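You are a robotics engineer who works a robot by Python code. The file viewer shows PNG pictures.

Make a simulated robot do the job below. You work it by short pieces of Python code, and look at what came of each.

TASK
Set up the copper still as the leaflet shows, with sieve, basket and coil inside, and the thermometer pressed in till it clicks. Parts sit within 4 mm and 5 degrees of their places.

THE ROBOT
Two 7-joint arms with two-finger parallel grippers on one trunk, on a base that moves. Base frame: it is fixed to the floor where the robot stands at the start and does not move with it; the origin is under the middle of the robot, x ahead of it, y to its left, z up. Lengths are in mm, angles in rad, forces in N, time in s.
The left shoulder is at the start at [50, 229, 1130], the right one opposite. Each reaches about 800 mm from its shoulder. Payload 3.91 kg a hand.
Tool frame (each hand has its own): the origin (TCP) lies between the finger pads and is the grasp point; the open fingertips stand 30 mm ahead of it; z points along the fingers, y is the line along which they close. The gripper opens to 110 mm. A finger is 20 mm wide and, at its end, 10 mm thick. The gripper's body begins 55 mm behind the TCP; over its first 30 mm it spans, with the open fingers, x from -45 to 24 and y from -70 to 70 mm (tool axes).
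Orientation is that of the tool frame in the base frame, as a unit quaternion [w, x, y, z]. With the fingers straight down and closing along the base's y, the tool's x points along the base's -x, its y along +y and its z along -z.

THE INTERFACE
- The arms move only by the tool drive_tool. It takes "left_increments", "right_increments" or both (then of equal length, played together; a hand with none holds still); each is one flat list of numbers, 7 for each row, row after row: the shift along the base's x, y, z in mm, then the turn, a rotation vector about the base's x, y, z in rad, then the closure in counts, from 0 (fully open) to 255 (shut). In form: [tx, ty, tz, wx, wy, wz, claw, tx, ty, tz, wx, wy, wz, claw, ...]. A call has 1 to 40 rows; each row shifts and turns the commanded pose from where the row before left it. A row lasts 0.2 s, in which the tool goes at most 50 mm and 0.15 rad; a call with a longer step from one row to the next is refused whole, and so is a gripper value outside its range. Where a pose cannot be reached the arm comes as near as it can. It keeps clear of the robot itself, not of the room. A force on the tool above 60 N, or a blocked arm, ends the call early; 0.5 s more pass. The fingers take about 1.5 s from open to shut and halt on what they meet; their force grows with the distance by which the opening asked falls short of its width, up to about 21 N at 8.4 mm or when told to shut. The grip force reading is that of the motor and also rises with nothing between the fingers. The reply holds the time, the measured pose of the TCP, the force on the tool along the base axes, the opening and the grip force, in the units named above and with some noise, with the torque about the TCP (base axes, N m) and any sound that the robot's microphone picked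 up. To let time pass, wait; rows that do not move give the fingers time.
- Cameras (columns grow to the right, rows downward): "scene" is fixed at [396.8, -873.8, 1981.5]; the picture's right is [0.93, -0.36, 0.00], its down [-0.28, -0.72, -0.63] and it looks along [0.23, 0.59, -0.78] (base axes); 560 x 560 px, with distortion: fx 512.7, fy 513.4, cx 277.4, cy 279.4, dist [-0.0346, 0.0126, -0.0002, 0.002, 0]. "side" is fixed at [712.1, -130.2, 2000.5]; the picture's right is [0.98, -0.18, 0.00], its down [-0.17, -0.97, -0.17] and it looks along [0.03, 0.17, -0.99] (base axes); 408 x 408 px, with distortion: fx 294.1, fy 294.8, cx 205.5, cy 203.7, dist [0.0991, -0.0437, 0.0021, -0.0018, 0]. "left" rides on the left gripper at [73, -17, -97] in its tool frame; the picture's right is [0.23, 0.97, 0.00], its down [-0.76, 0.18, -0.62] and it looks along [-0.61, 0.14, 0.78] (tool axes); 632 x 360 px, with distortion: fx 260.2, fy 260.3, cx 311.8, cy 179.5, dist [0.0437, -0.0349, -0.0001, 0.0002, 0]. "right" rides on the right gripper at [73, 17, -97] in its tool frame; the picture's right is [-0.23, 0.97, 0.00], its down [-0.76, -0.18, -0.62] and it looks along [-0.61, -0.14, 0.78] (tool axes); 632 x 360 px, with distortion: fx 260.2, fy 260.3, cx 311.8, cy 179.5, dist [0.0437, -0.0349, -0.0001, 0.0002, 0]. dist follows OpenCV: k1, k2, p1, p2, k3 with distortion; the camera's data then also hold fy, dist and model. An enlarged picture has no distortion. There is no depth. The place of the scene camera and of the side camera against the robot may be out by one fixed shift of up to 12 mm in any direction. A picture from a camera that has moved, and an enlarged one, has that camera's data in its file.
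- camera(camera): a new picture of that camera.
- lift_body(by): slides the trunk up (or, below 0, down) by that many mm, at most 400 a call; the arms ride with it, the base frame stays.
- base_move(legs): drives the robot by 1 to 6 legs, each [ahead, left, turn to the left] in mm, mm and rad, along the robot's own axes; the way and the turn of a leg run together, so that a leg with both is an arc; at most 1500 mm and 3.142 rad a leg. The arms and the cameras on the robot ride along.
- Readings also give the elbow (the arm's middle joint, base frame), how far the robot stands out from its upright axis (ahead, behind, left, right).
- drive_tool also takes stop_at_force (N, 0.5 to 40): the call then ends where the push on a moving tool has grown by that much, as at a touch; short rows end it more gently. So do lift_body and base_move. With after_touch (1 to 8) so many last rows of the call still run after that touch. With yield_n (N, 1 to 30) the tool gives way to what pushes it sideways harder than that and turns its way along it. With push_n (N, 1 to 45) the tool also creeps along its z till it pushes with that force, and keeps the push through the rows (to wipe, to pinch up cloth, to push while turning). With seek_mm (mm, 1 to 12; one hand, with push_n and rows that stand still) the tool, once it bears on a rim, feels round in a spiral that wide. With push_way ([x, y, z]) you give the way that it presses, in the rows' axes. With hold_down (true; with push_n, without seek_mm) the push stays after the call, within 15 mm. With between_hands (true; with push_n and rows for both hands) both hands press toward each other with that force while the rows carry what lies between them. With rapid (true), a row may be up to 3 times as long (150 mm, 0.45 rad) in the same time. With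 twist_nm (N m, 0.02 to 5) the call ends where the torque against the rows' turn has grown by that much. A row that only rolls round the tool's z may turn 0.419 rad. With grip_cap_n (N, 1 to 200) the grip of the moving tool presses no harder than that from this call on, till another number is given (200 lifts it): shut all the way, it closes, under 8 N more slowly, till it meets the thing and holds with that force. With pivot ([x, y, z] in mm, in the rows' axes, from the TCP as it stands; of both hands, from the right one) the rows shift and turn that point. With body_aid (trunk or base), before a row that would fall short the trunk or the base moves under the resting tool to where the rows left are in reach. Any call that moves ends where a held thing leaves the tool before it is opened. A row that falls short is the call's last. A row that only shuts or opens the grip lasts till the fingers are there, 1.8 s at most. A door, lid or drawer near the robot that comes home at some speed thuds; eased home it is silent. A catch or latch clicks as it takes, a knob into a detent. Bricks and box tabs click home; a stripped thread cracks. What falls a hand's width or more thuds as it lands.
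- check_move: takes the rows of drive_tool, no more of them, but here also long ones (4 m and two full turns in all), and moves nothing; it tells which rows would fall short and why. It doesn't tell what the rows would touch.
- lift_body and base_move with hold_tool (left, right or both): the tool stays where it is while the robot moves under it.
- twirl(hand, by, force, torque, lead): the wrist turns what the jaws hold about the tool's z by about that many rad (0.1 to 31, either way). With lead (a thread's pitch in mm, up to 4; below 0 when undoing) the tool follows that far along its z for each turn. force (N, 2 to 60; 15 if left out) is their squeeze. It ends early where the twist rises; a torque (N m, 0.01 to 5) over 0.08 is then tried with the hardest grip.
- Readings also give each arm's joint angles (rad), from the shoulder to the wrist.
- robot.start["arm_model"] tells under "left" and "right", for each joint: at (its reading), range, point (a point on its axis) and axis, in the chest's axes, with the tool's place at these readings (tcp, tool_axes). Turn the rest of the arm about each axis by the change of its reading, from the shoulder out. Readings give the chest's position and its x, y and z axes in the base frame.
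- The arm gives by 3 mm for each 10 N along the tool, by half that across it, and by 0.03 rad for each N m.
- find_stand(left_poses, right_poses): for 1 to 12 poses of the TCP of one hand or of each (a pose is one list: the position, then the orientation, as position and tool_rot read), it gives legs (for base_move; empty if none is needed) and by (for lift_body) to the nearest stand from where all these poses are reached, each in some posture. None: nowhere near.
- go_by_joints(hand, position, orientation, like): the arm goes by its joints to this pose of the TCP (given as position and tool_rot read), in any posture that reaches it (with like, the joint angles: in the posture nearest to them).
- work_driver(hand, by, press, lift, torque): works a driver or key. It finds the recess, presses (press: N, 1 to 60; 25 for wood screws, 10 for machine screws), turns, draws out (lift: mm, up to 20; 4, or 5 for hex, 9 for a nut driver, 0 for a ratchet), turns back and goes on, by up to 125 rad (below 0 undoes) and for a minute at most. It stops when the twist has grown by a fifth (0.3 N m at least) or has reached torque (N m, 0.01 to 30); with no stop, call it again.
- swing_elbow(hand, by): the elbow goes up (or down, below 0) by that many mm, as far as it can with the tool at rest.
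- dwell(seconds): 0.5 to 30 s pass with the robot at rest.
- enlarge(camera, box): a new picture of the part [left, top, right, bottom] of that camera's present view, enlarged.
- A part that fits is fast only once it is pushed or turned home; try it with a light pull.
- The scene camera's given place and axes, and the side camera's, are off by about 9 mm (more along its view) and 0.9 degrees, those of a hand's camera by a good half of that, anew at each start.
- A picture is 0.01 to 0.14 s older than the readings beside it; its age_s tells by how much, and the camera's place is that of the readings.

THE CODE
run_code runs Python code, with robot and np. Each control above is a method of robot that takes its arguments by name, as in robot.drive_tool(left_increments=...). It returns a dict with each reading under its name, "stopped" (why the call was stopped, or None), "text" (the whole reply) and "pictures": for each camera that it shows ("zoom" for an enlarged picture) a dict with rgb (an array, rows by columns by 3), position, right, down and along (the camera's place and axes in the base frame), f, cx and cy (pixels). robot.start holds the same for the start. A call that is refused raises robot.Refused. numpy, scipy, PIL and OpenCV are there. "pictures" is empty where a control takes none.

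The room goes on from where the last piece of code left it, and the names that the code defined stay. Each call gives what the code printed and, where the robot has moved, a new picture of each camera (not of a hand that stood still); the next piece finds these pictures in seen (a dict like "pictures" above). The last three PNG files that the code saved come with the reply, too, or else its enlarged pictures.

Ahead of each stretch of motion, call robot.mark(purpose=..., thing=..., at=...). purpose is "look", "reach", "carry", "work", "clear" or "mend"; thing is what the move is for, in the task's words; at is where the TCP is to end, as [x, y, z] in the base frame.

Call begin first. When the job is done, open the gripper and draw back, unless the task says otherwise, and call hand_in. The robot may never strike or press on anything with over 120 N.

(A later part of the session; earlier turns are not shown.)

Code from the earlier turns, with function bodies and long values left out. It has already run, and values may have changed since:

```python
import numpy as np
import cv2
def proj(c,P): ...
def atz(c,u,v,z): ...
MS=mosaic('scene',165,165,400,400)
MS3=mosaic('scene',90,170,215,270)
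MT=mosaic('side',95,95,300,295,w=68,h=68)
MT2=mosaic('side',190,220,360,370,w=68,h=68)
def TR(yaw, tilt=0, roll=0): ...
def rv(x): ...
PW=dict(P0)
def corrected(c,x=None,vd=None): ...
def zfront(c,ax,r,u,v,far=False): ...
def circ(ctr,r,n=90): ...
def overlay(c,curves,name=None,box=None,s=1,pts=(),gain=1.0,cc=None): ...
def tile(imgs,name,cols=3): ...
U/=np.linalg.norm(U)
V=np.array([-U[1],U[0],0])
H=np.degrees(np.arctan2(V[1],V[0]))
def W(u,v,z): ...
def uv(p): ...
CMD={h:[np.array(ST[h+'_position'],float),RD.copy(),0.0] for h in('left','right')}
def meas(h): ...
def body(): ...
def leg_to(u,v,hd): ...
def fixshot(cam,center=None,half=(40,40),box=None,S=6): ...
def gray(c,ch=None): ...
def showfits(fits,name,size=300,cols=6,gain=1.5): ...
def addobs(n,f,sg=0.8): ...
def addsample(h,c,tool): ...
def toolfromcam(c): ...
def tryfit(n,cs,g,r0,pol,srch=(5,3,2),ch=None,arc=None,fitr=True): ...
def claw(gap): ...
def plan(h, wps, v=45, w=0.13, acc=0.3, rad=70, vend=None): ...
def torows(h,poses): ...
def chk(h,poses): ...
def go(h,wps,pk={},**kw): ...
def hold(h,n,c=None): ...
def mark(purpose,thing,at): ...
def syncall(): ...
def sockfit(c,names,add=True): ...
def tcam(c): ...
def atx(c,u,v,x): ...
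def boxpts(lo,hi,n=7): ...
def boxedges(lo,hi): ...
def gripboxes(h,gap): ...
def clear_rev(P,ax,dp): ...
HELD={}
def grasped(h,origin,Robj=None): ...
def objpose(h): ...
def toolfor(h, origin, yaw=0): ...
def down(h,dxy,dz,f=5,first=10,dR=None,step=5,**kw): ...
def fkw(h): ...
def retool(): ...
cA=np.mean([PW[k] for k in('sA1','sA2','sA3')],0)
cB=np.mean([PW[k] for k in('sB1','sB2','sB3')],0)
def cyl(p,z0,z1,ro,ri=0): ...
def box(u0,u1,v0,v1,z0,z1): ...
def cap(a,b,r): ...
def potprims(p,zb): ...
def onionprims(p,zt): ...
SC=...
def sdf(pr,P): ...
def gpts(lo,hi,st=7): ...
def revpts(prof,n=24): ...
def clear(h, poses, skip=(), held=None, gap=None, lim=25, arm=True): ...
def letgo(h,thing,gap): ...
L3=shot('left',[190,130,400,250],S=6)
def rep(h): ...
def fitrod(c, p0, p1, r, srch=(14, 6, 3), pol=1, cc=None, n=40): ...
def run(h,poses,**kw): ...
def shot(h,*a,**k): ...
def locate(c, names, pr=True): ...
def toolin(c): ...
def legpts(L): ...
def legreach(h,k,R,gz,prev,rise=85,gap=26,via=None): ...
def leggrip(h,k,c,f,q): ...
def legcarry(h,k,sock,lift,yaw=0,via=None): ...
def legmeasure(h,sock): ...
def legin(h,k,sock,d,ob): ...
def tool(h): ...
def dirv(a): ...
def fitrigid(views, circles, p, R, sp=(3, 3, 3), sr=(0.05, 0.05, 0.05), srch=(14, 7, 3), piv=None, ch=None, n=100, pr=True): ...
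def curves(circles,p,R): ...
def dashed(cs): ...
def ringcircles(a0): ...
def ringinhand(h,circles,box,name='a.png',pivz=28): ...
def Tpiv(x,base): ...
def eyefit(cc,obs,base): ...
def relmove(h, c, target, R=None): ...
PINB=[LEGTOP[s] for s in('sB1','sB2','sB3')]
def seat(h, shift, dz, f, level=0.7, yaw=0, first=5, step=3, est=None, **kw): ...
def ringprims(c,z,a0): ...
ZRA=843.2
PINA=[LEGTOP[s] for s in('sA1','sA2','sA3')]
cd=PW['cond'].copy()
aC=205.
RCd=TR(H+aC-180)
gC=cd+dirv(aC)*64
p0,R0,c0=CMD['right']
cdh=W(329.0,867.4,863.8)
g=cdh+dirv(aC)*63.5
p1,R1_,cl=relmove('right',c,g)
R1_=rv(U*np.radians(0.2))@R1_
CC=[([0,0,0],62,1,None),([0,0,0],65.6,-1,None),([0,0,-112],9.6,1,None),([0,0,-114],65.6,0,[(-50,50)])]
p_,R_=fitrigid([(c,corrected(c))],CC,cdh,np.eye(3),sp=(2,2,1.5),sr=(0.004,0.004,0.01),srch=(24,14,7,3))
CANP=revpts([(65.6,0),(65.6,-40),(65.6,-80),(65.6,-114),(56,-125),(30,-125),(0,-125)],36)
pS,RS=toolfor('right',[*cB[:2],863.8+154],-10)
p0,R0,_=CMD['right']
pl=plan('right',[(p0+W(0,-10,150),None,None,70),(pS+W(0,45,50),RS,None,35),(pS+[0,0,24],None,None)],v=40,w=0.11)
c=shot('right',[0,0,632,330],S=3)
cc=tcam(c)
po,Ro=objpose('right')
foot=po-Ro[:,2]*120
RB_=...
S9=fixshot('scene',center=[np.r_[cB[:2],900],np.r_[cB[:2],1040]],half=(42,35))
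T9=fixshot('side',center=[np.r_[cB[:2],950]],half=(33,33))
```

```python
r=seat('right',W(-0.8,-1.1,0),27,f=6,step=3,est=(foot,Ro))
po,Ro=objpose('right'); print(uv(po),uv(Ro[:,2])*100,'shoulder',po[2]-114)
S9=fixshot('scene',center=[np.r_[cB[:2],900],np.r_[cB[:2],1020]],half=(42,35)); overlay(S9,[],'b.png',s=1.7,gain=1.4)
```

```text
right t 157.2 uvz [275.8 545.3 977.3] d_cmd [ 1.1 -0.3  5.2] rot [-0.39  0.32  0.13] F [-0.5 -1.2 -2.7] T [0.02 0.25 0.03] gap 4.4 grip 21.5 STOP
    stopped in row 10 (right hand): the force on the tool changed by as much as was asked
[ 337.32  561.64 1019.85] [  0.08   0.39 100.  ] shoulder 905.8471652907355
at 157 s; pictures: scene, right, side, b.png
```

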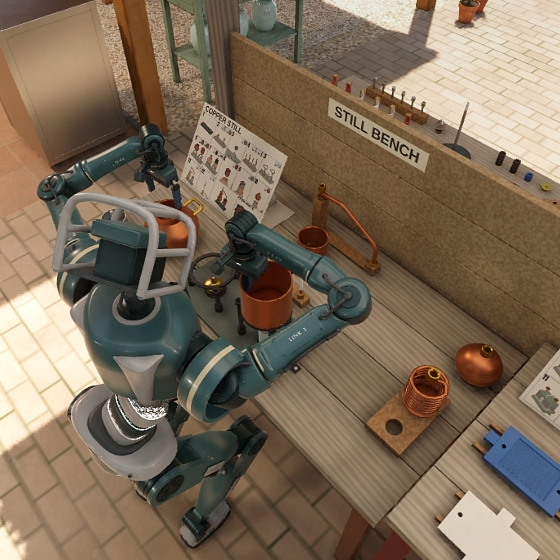

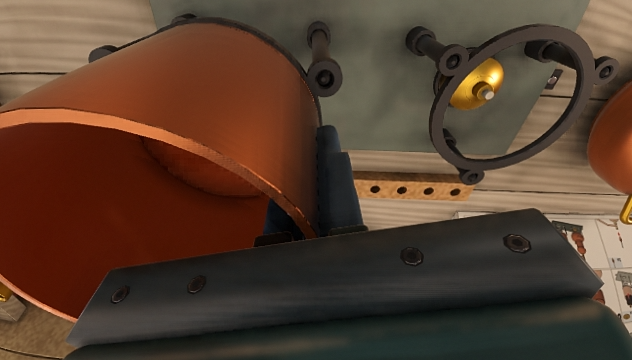

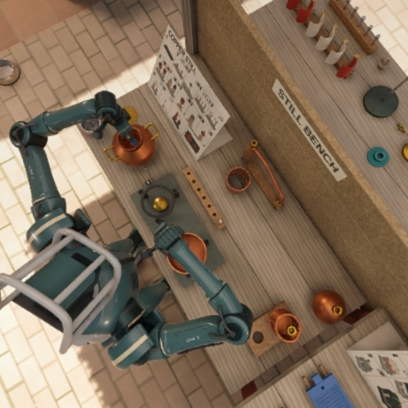

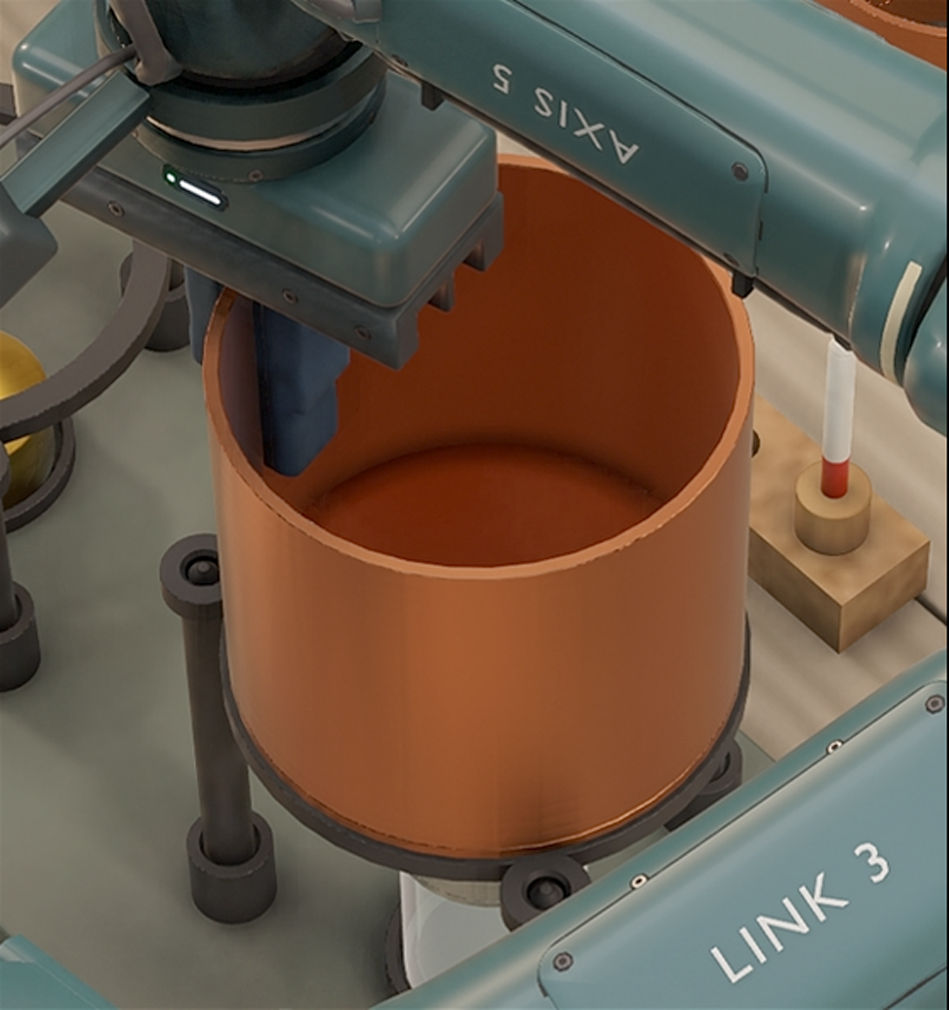

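```python
SC['cond']=[cyl(cB,893,1019.5,65.6,62),cyl(cB,893,908,65.6)]
RK=TR(H-25); gK=np.r_[PW['coil'][:2],915.]
p0,R0,c0=CMD['right']; CMD['right'][2]=claw(22)
pl=plan('right',[(p0+[0,0,125],R0,claw(24),35),(gK+W(-110,-50,165),RK,claw(50),130),(gK+[0,0,55],None,None)])
clear('right',pl+[(gK,RK,claw(50))]); CMD['right'][2]=c0; print(chk('right',pl+[(gK,RK,claw(50))]))
letgo('right','cooler can',22); mark('reach','coil',gK); run('right',pl,settle=2)
def ortho(c,ctr,half,s=6):
    g=np.arange(-half,half,1/s); uu,vv=np.meshgrid(g,-g); P=np.array(ctr)+uu[...,None]*U+vv[...,None]*V
    q=proj(corrected(c),P.reshape(-1,3)).reshape(*uu.shape,2).astype(np.float32); return cv2.remap(c['rgb'],q[...,0],q[...,1],cv2.INTER_CUBIC)
Lr=L3['rgb'][::-1,::-1]; srcp=np.float32([[1005,450],[1579,603],[1493,826],[950,665]])/1.3
def lort(u0,v0,half,s=6):
    dst=np.float32([[(u-u0+half)*s,(v0-v+half)*s] for u,v in[(-8.5,668),(442.5,668),(442.5,467.5),(-8.5,467.5)]])
    return np.clip(cv2.warpPerspective(np.ascontiguousarray(Lr),cv2.getPerspectiveTransform(srcp,dst),(int(2*half*s),int(2*half*s)),flags=cv2.INTER_CUBIC)*2.0,0,255).astype(np.uint8)
tile([lort(337.4,562.7,70),ortho(MT2,np.r_[PW['coil'][:2],875],70)],'a.png',2)
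LP=shot('left',[180,0,440,215],S=5)
tile([lort(97.3,562.7,140,3),ortho(MT,np.r_[PW['pot'][:2],868],140,3)],'b.png',2)
overlay(LP,dashed([circ(PW['pot'],45),circ(PW['pot'],49)]),'c.png',gain=1.4)
```

```text
clear: fing-coil 5.0@1.0, fing-cond 7.7@0.0
   rows 18 q end [ 2.17  1.31 -2.08  1.37 -1.44  1.67 -2.55] q7 -2.56 -1.64 elbow [ 775.  435. 1072.]
every row is in reach
right t 157.8 uvz [276.1 545.  977.5] d_cmd [ 1.4 -0.7  0.2] rot [-0.38  0.43  0.13] F [ 0.7 -0.3  0.9] T [ 0.01 -0.    0.02] gap 22.6 grip 0.0 
right t 161.7 uvz [748.2 734.8 969.2] d_cmd [ 0.5  1.6 -0.8] rot [0.13 0.32 0.01] F [-0.5  0.3  0.5] T [ 0.01 -0.01  0.  ] gap 50.3 grip 0.0
at 162 s; pictures: scene, right, side, a.png, b.png, c.png
```

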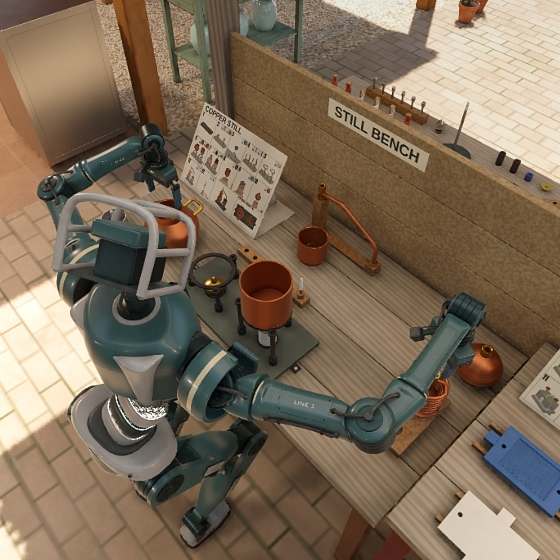

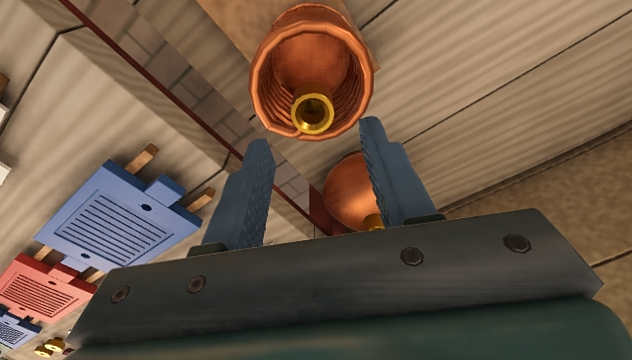

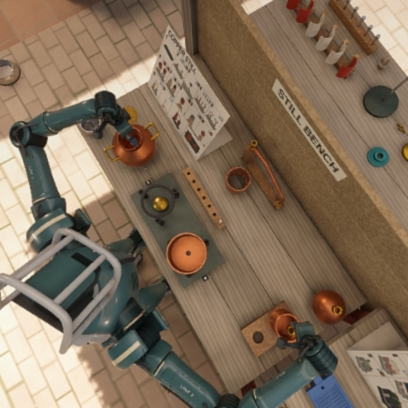

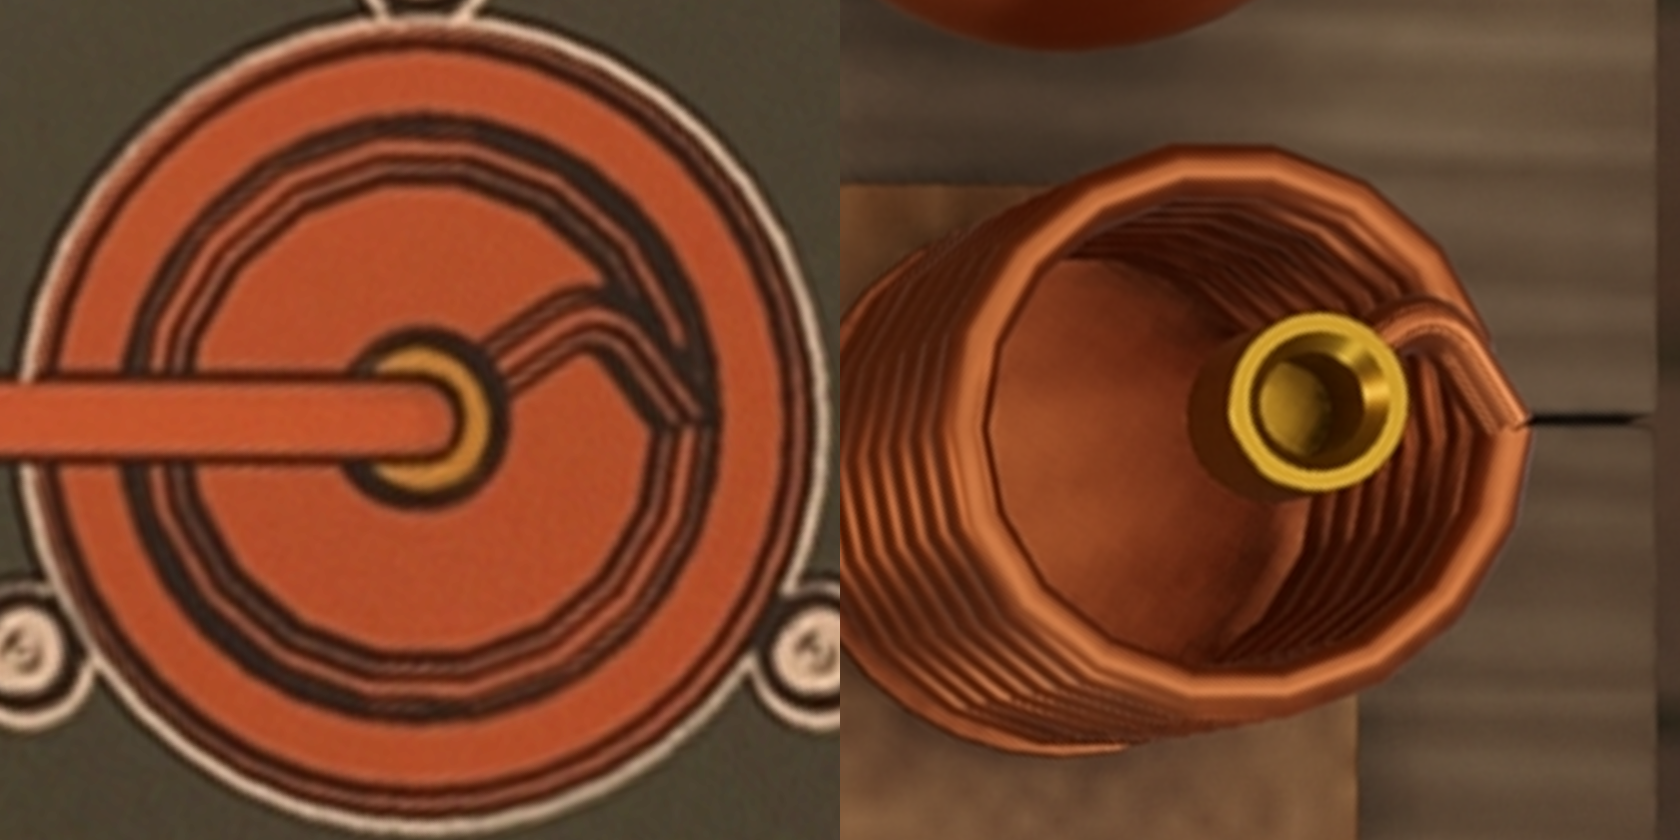

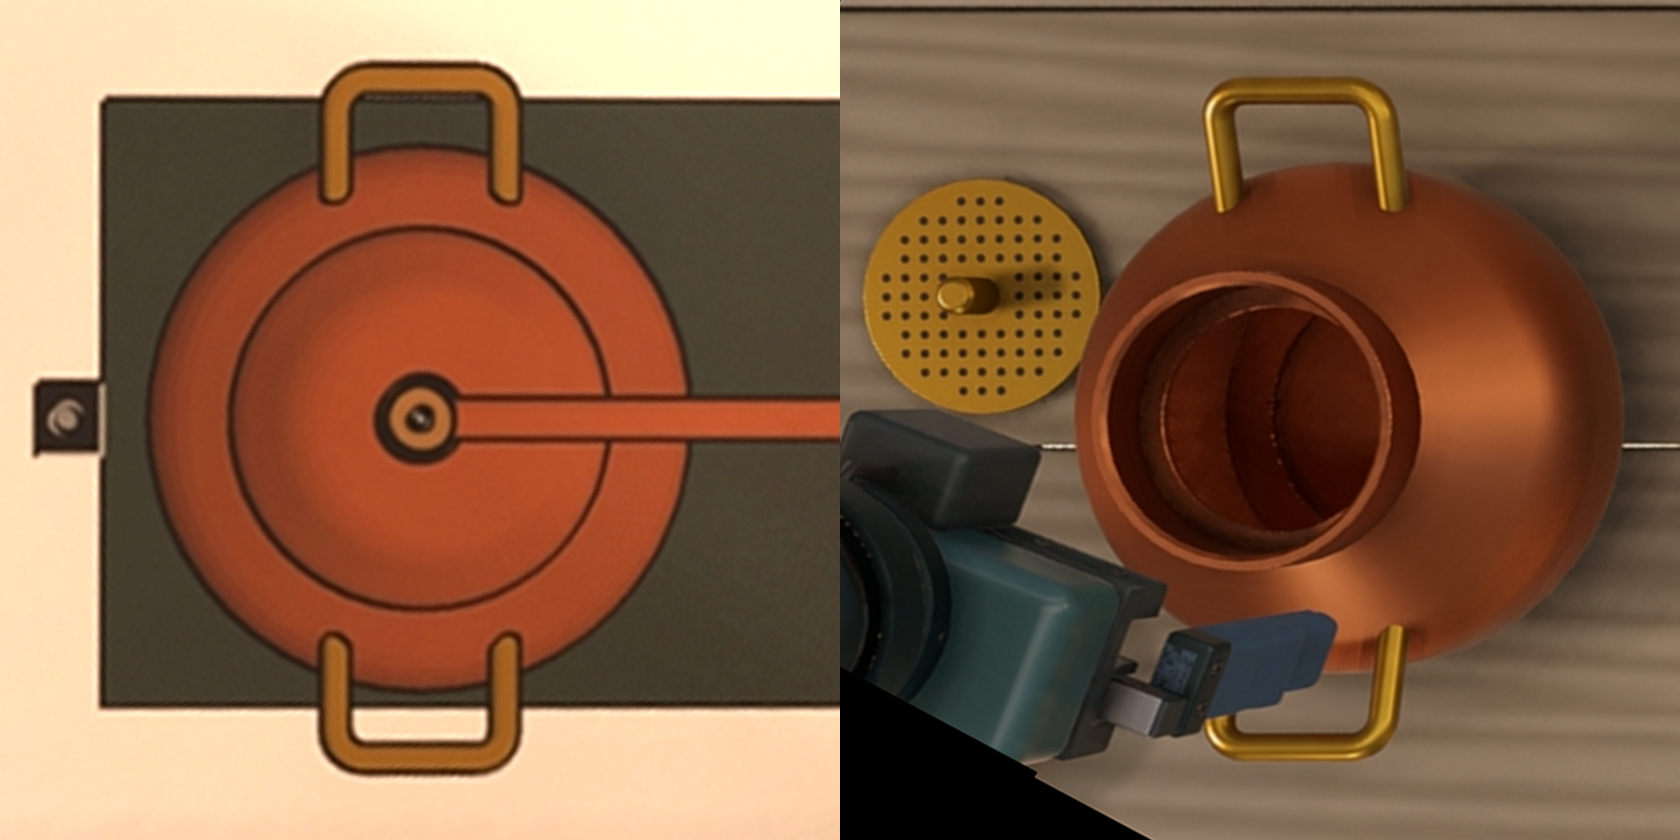

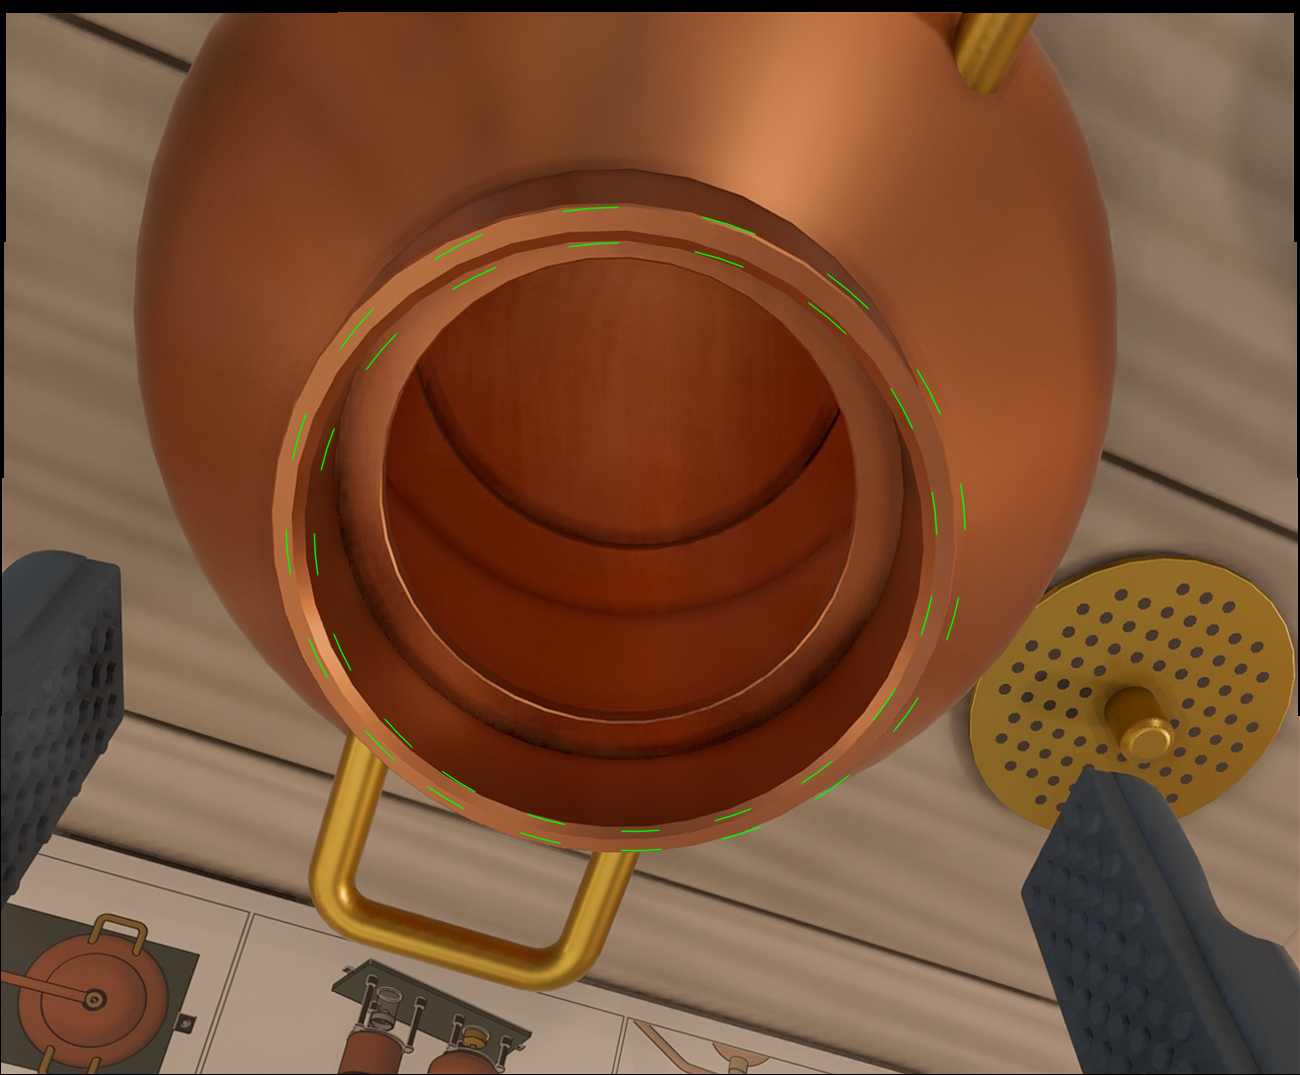

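```python
print('neck base',zfront(MS3,PW['pot'],49.2,700/1.5,498/1.5))
PC=[([0,0,0],49.2,0,[(60,300)]),([0,0,-1.2],45,1,[(100,260)]),([0,0,-21],49.2,0,[(-45,45)])]
p_,R_=fitrigid([(LP,corrected(LP))],PC,PW['pot'],np.eye(3),sp=(3,3,1),sr=(0.003,0.003,0.01),srch=(20,10,5,3)); print(uv(p_),uv(LP['tool'][0]))
overlay(LP,dashed(curves(PC,p_,R_)),'c.png',gain=1.4,s=0.7)
g=np.r_[p_[:2],p_[2]+11.5]; p1,R1_,cl=relmove('left',LP,g); R1_=rv(U*np.radians(-0.1)+V*np.radians(0.15))@R1_
mark('reach','pot',g)
run('left',plan('left',[(p1+[0,0,32],R1_,None),(p1,None,None)],v=22),settle=2)
c=shot('left',[120,0,500,260],S=4)
p2,R2_=fitrigid([(c,corrected(c))],PC,p_,np.eye(3),sp=(3,3,1),sr=(0.003,0.003,0.01),srch=(20,10,5,3)); pt,Rt=c['tool']; print('in tool',Rt.T@(p2-pt))
overlay(c,dashed(curves(PC,p2,R2_)),'a.png',gain=1.4)
```

```text
neck base 857.4
fit shift [ 0.69 -1.57  0.62] turn [ 0.04 -0.06  0.  ] inl [0.7, 0.93, 0.92]
[-171.1   595.88  879.33] [-172.04  594.81  955.  ]
left t 163.4 uvz [-172.9  596.1  892.6] d_cmd [-1.  -0.7  2.8] rot [ 0.3  -0.4   0.09] F [ 1.3  0.  -0.6] T [ 0.04 -0.03  0.  ] gap 110.1 grip 0.0 
fit shift [-0.59  0.97  0.94] turn [ 0.05 -0.07 -0.  ] inl [0.74, 0.83, 0.88]
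in tool [ 0.63 -0.37 11.72]
at 163 s; pictures: scene, left, side, c.png, a.png
```

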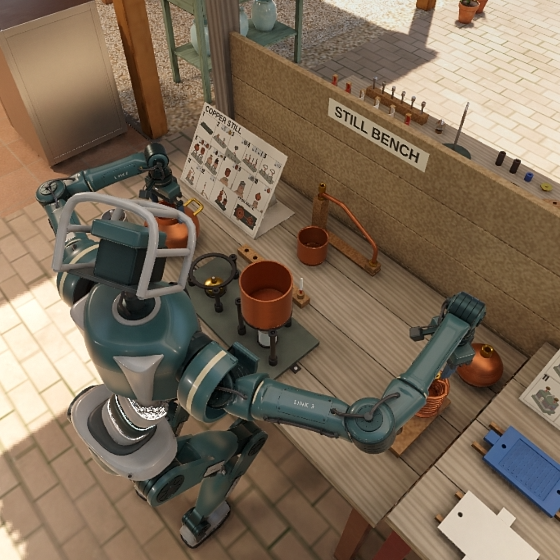

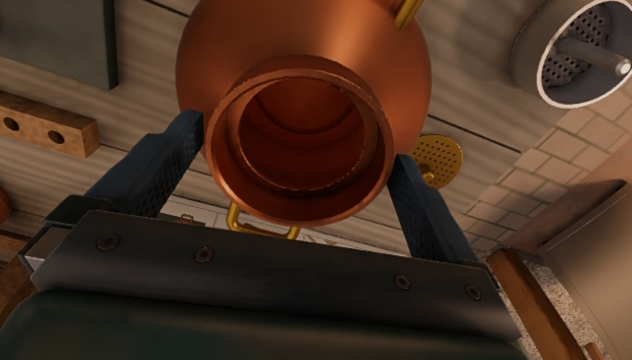

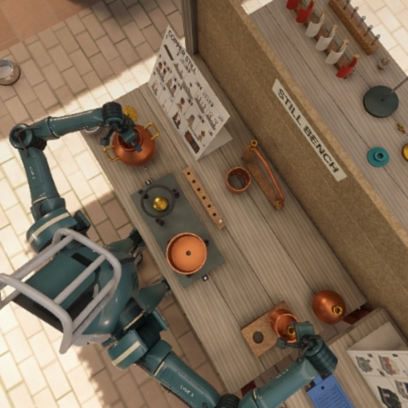

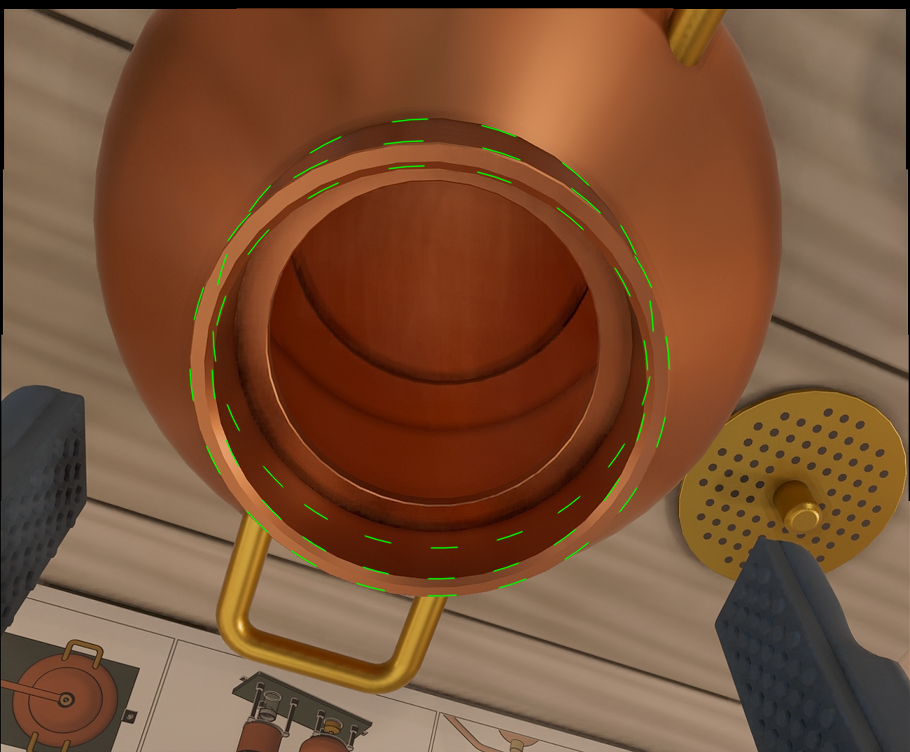

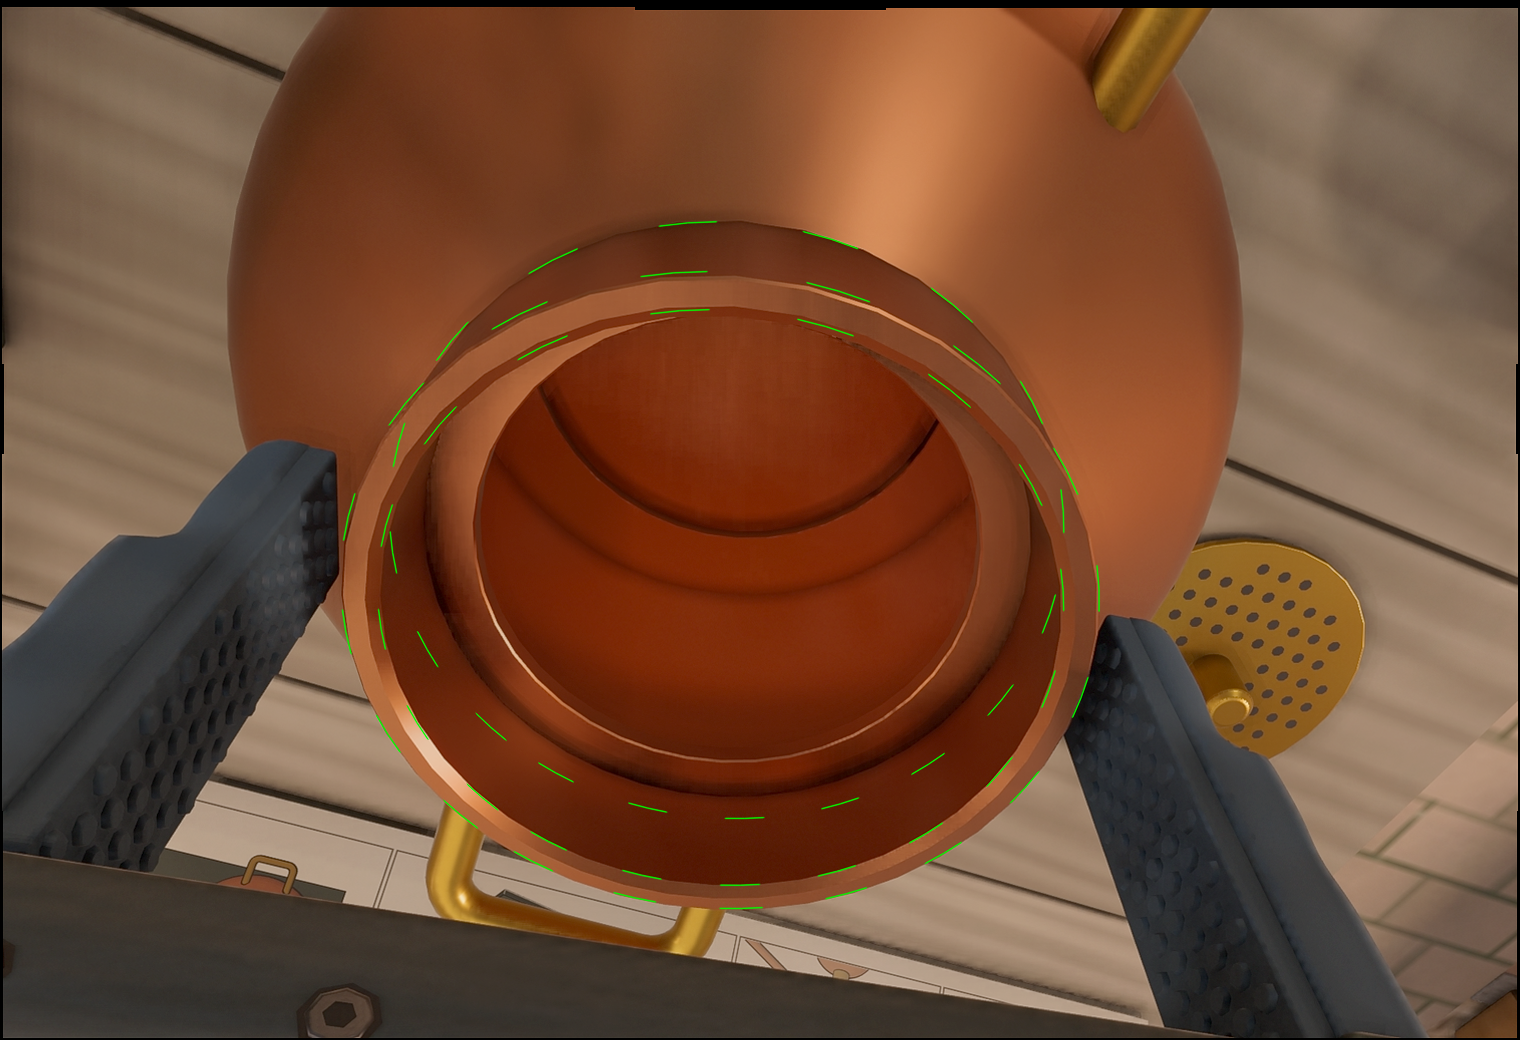

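```python
p,R,cl=CMD['left']; p1=p-[0,0,1.5]
run('left',[(p1,R,cl),(p1,R,255)],grip_cap_n=200,check=False)
c=shot('left',[120,0,500,260],S=4)
p2,R2_=fitrigid([(c,corrected(c))],PC,p2,np.eye(3),sp=(3,3,1),sr=(0.003,0.003,0.001),srch=(14,7,3)); grasped('left',p2,R2_); HP0=HELD['left']; SC.pop('pot')
pS,RS=toolfor('left',[*cA[:2],849.3+129],0); mark('carry','pot',pS)
p0,R0,_=CMD['left']
run('left',plan('left',[(p0+[0,0,35],None,None)],v=16),settle=2)
c=shot('left',[120,0,500,260],S=4); cc=tcam(c)
HELD['left']=fitrigid([(c,cc)],PC,*HELD['left'],sp=(1,1,3),sr=(0.01,0.03,0.001),srch=(24,14,7,3),piv=[0,0,20]); print(HELD['left'][0],HELD['left'][1][:,2]*100)
overlay(c,dashed(curves(PC,*HELD['left'])),'a.png',gain=1.5,cc=cc,s=0.8)
```

```text
left t 164.6 uvz [-172.3  595.5  890.5] d_cmd [-0.4 -1.4  2.2] rot [ 0.2  -0.28  0.09] F [-0.2 -0.2  0.6] T [ 0.02  0.02 -0.01] gap 97.8 grip 21.1 
fit shift [ 0.13  0.04 -0.93] turn [ 0.04 -0.07 -0.  ] inl [0.77, 0.9, 0.88]
in tool [-0.04 -0.1  10.82]
left t 166.3 uvz [-175.1  595.6  924.7] d_cmd [-3.2 -1.3  1.4] rot [ 0.3  -0.4   0.09] F [-0.5 -0.9 -8.1] T [-0.   -0.01 -0.01] gap 97.8 grip 21.5 
fit shift [-0.07  0.14  0.42] turn [ 0.04 -0.67 -0.  ] inl [0.68, 1.0, 0.83]
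[-0.01  0.04 11.24] [  1.18  -0.12 -99.99]
at 166 s; pictures: scene, left, side, a.png
```

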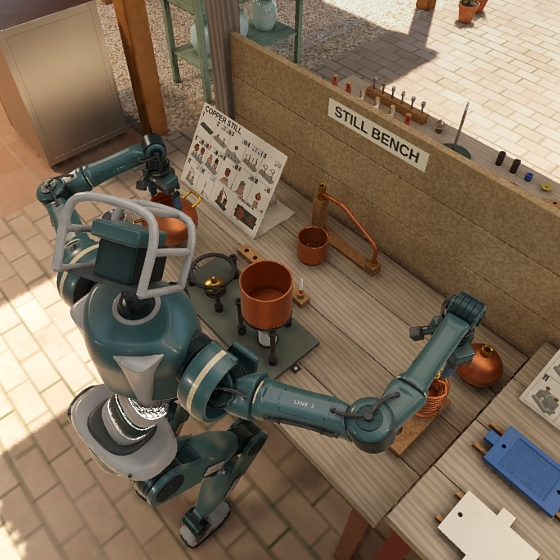

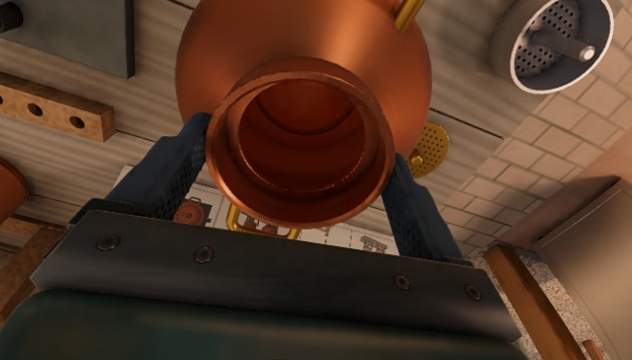

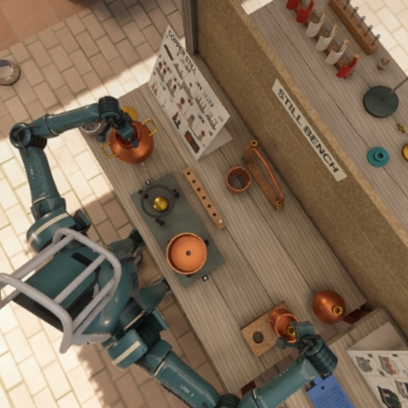

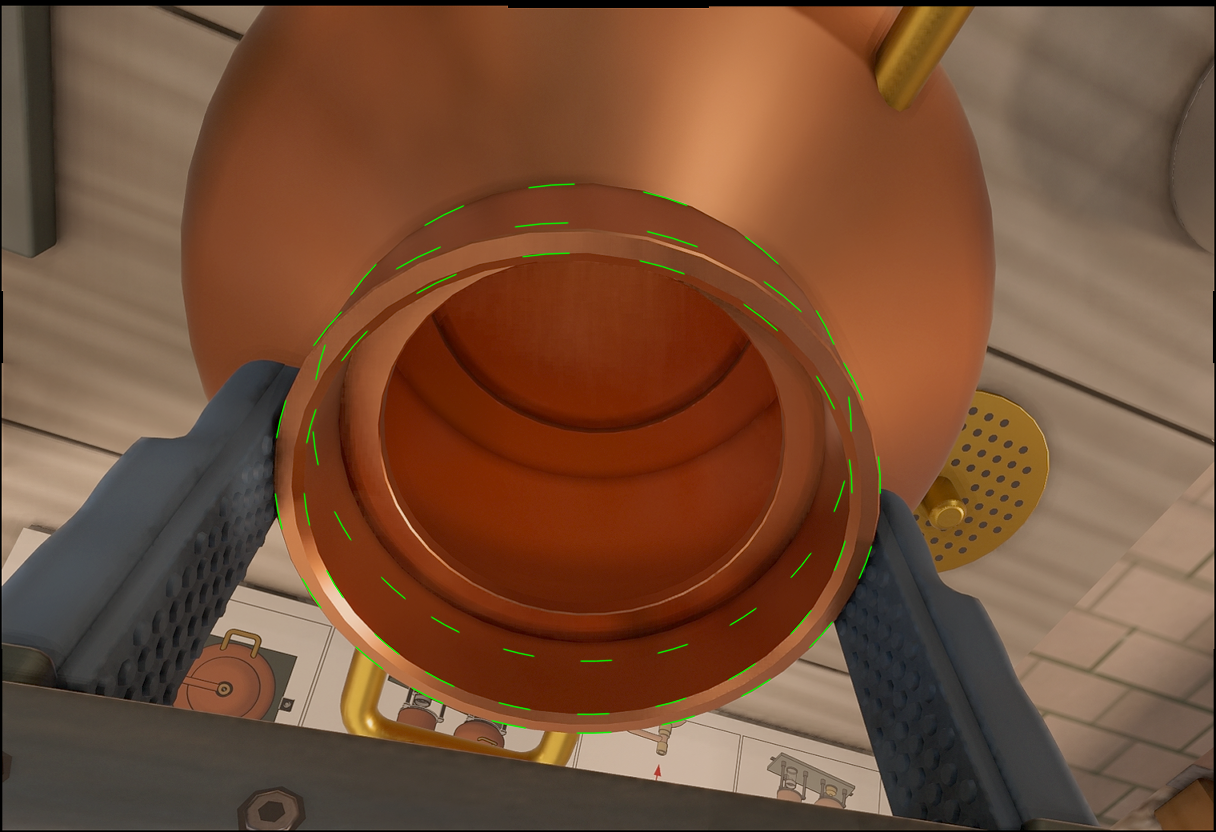

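```python
HELD['left']=(HP0[0]+[0,0,0.3],HP0[1])
POTP=np.concatenate([revpts([(49,0),(49,-21),(75,-42),(90,-75),(85,-105),(66,-129),(56,-140),(30,-140),(0,-140)],36),[U*a+V*b+[0,0,-35] for a in(-33,0,33) for b in(-119,119)]])
pS,RS=toolfor('left',[*cA[:2],849.3+129],0); p0,R0,_=CMD['left']
pl=plan('left',[(p0+W(15,0,108),None,None,65),(pS+W(-30,3,48),RS,None,25),(pS+[0,0,24],None,None)],v=32,acc=0.25)
clear('left',pl,held=POTP,gap=98); run('left',pl,settle=2); body()
c=shot('left',[0,0,632,260],S=3)
po,Ro=objpose('left'); foot=po-Ro[:,2]*135; print(uv(po),uv(Ro[:,2])*100,'foot',uv(foot),'target',uv(cA),np.degrees(np.arctan2(Ro[1,0],Ro[0,0])))
RA_=[circ(np.r_[cA[:2],849.3],68)]+[circ(np.r_[PW[s][:2],904.3],11.5) for s in('sB1','sB2','sB3')]+[circ(np.r_[PW[s][:2],849.3],11.5) for s in('sA1','sA2','sA3')]+[circ(np.r_[cB[:2],1019.5],65.6)]
overlay(c,dashed(curves(PC,po,Ro)+RA_),'a.png',gain=1.6,pts=[PW['pc1'],PW['pc4'],PW['scrL']])
S9=fixshot('scene',center=[np.r_[cA[:2],850],np.r_[cA[:2],1000]],half=(45,35)); overlay(S9,dashed(curves(PC,po,Ro)+RA_),'b.png',s=1.7,gain=1.4)
T9=fixshot('side',center=[np.r_[cA[:2],950]],half=(40,40)); overlay(T9,dashed(curves(PC,po,Ro)+RA_+[circ(po-[0,0,78],90)]),'c.png',s=2,gain=1.4)
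```

```text
clear: held-ringA 13.1@1.0, held-l2 18.1@1.0, held-l1 18.3@1.0, held-l3 18.4@1.0
   rows 14 q end [ 2.08  0.71 -1.55  2.   -1.06  1.72 -1.79] q7 -2.61 -1.79 elbow [-173.  442. 1148.]
left t 169.5 uvz [  96.2  561.3 1014.6] d_cmd [-0.9 -1.2  1.2] rot [ 0.09 -0.02  0.01] F [ 0.   0.1 -8.6] T [-0.02  0.01  0.02] gap 97.8 grip 20.9 
base uv [272.9 231.1] hd 7.6 chest z 1023.4 elbows [-171.  442. 1149.] [ 771.  444. 1090.] qL [2.096, 0.71, -1.546, 2.004, -1.052, 1.726, -1.794] qR [2.253, 1.257, -2.046, 1.293, -1.422, 1.796, -2.569]
[  96.37  561.43 1003.56] [ -0.15  -0.22 100.  ] foot [ 96.57 561.73 868.56] target [ 97.27 562.58 777.97] 0.025587549805727142
at 170 s; pictures: scene, left, side, a.png, b.png, c.png
```

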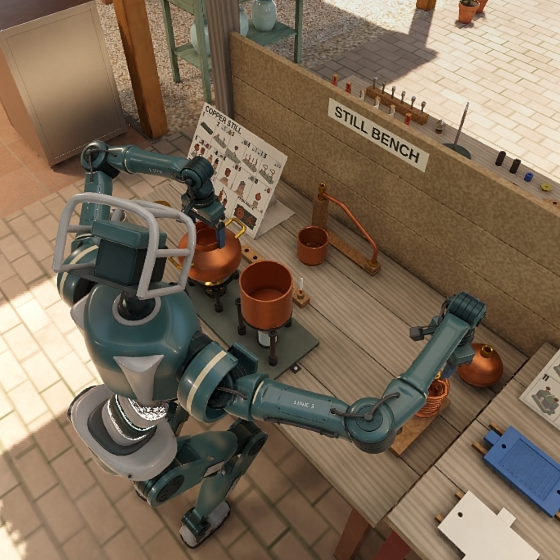

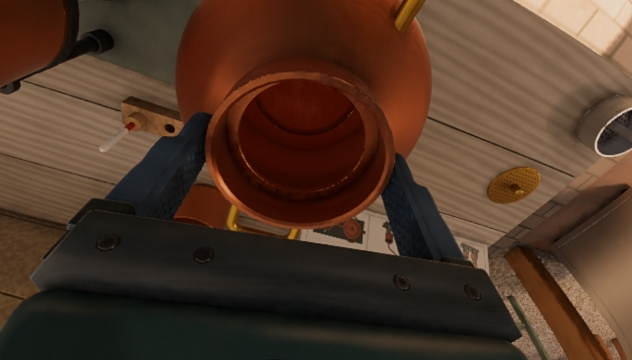

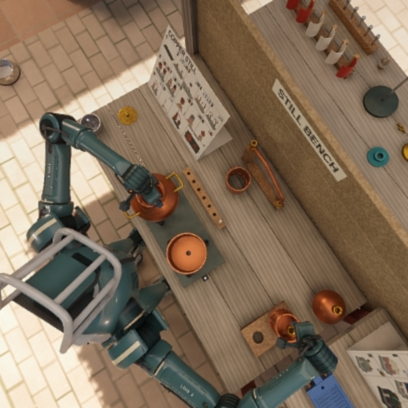

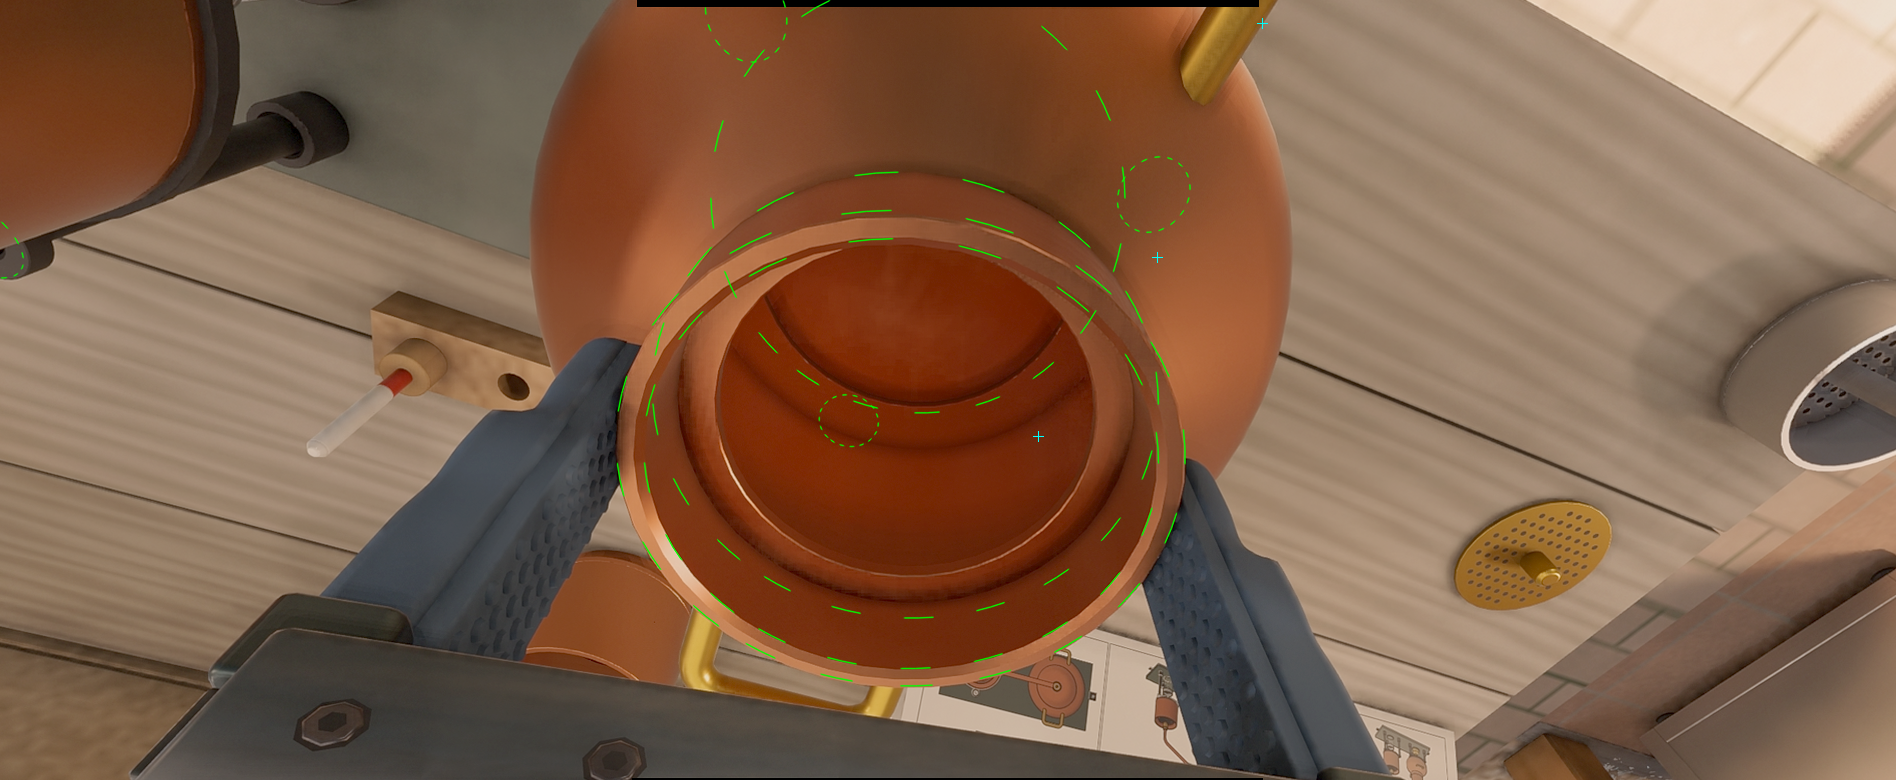

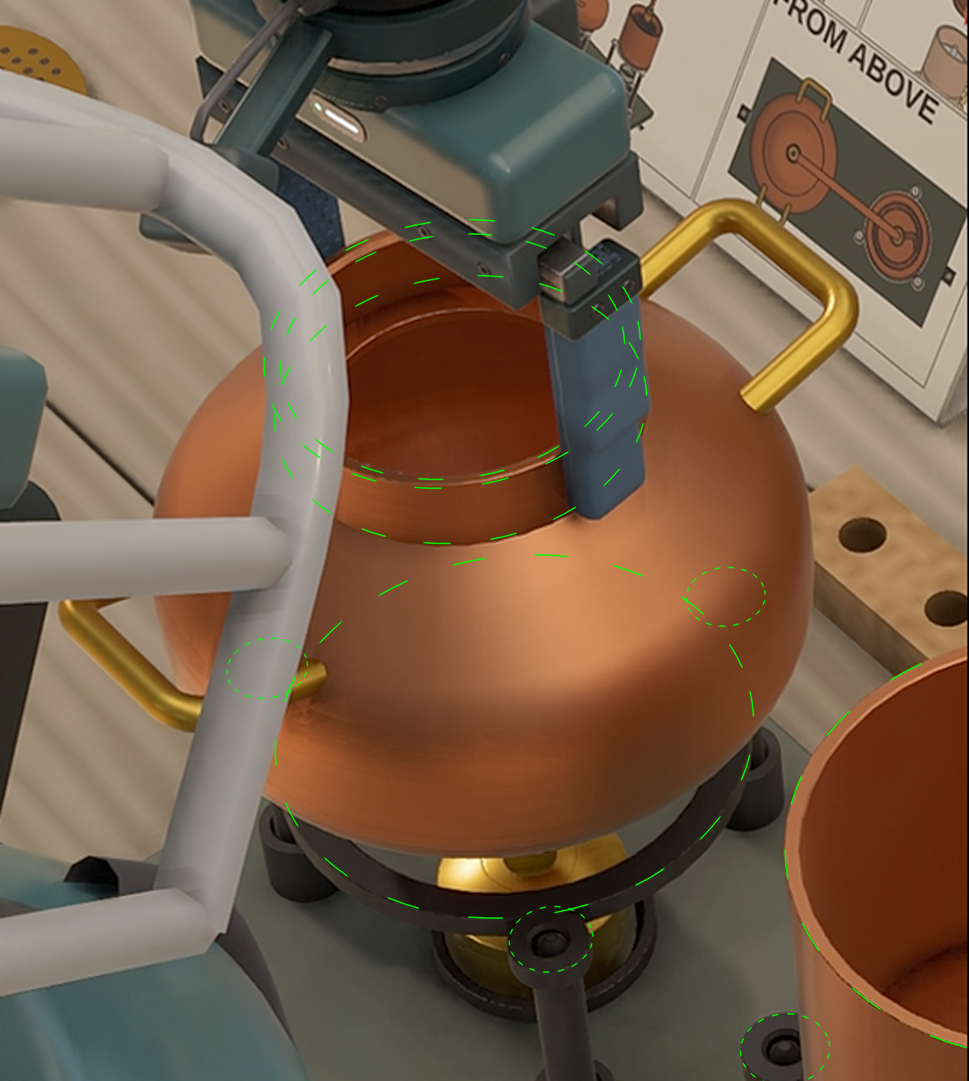

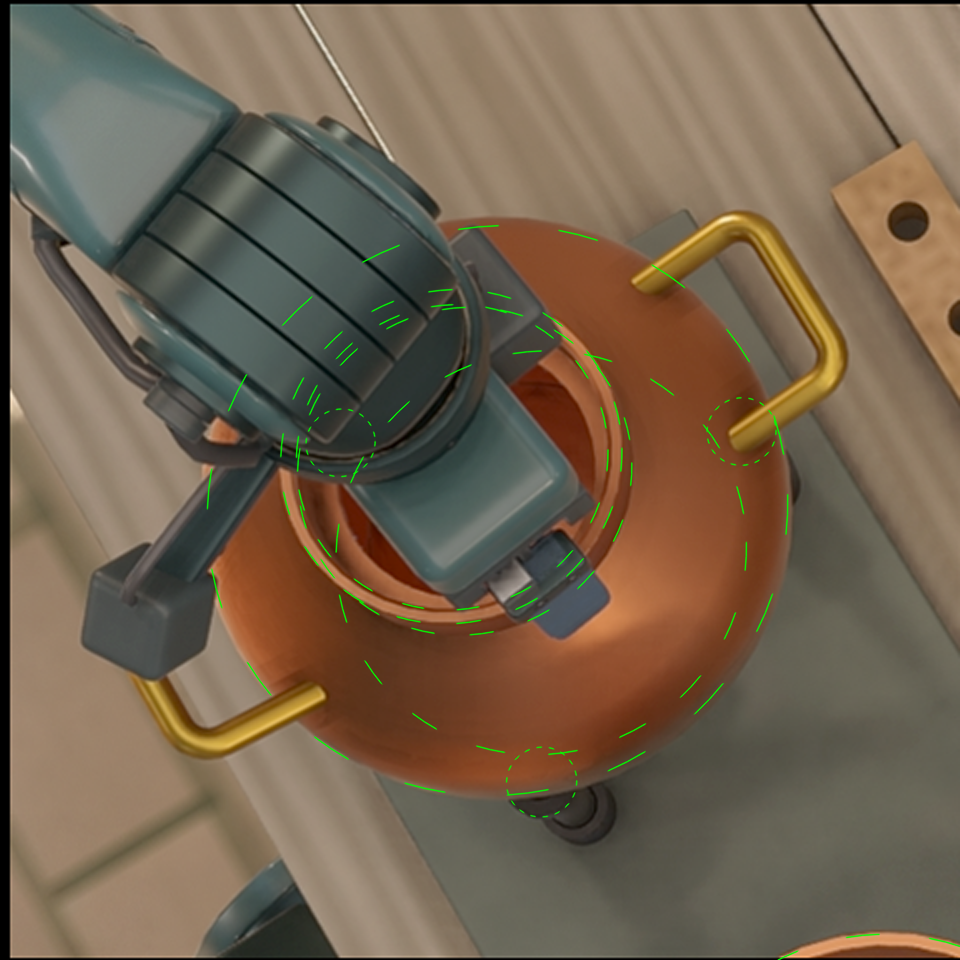

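```python
import inspect
rep('left'); rep('right')
print(SC.keys()); print(HELD)
```

```text
left t 169.5 uvz [  96.2  561.3 1014.6] d_cmd [-0.9 -1.2  1.2] rot [ 0.09 -0.02  0.01] F [ 0.   0.1 -8.6] T [-0.02  0.01  0.02] gap 97.8 grip 20.9 
right t 169.5 uvz [747.2 733.8 968.1] d_cmd [-0.5  0.6 -1.9] rot [0.13 0.32 0.01] F [ 0.1 -0.6 -0.8] T [-0.03  0.03  0.02] gap 50.3 grip 0.0 
dict_keys(['table', 'wall', 'plate', 'socks', 'burner', 'block', 'rack', 'th', 'col', 'onion', 'coil', 'basket', 'sieve', 'leaflet', 'pipe', 'pstand', 'glass', 'funnel', 'l6', 'l5', 'l4', 'l1', 'l3', 'l2', 'ringB', 'ringA', 'cond'])
{'left': (array([-0.04, -0.1 , 11.12]), array([[-0.87, -0.49,  0.  ],
       [-0.49,  0.87, -0.  ],
       [ 0.  , -0.  , -1.  ]]))}
at 170 s; pictures: none, as the robot has not moved
```

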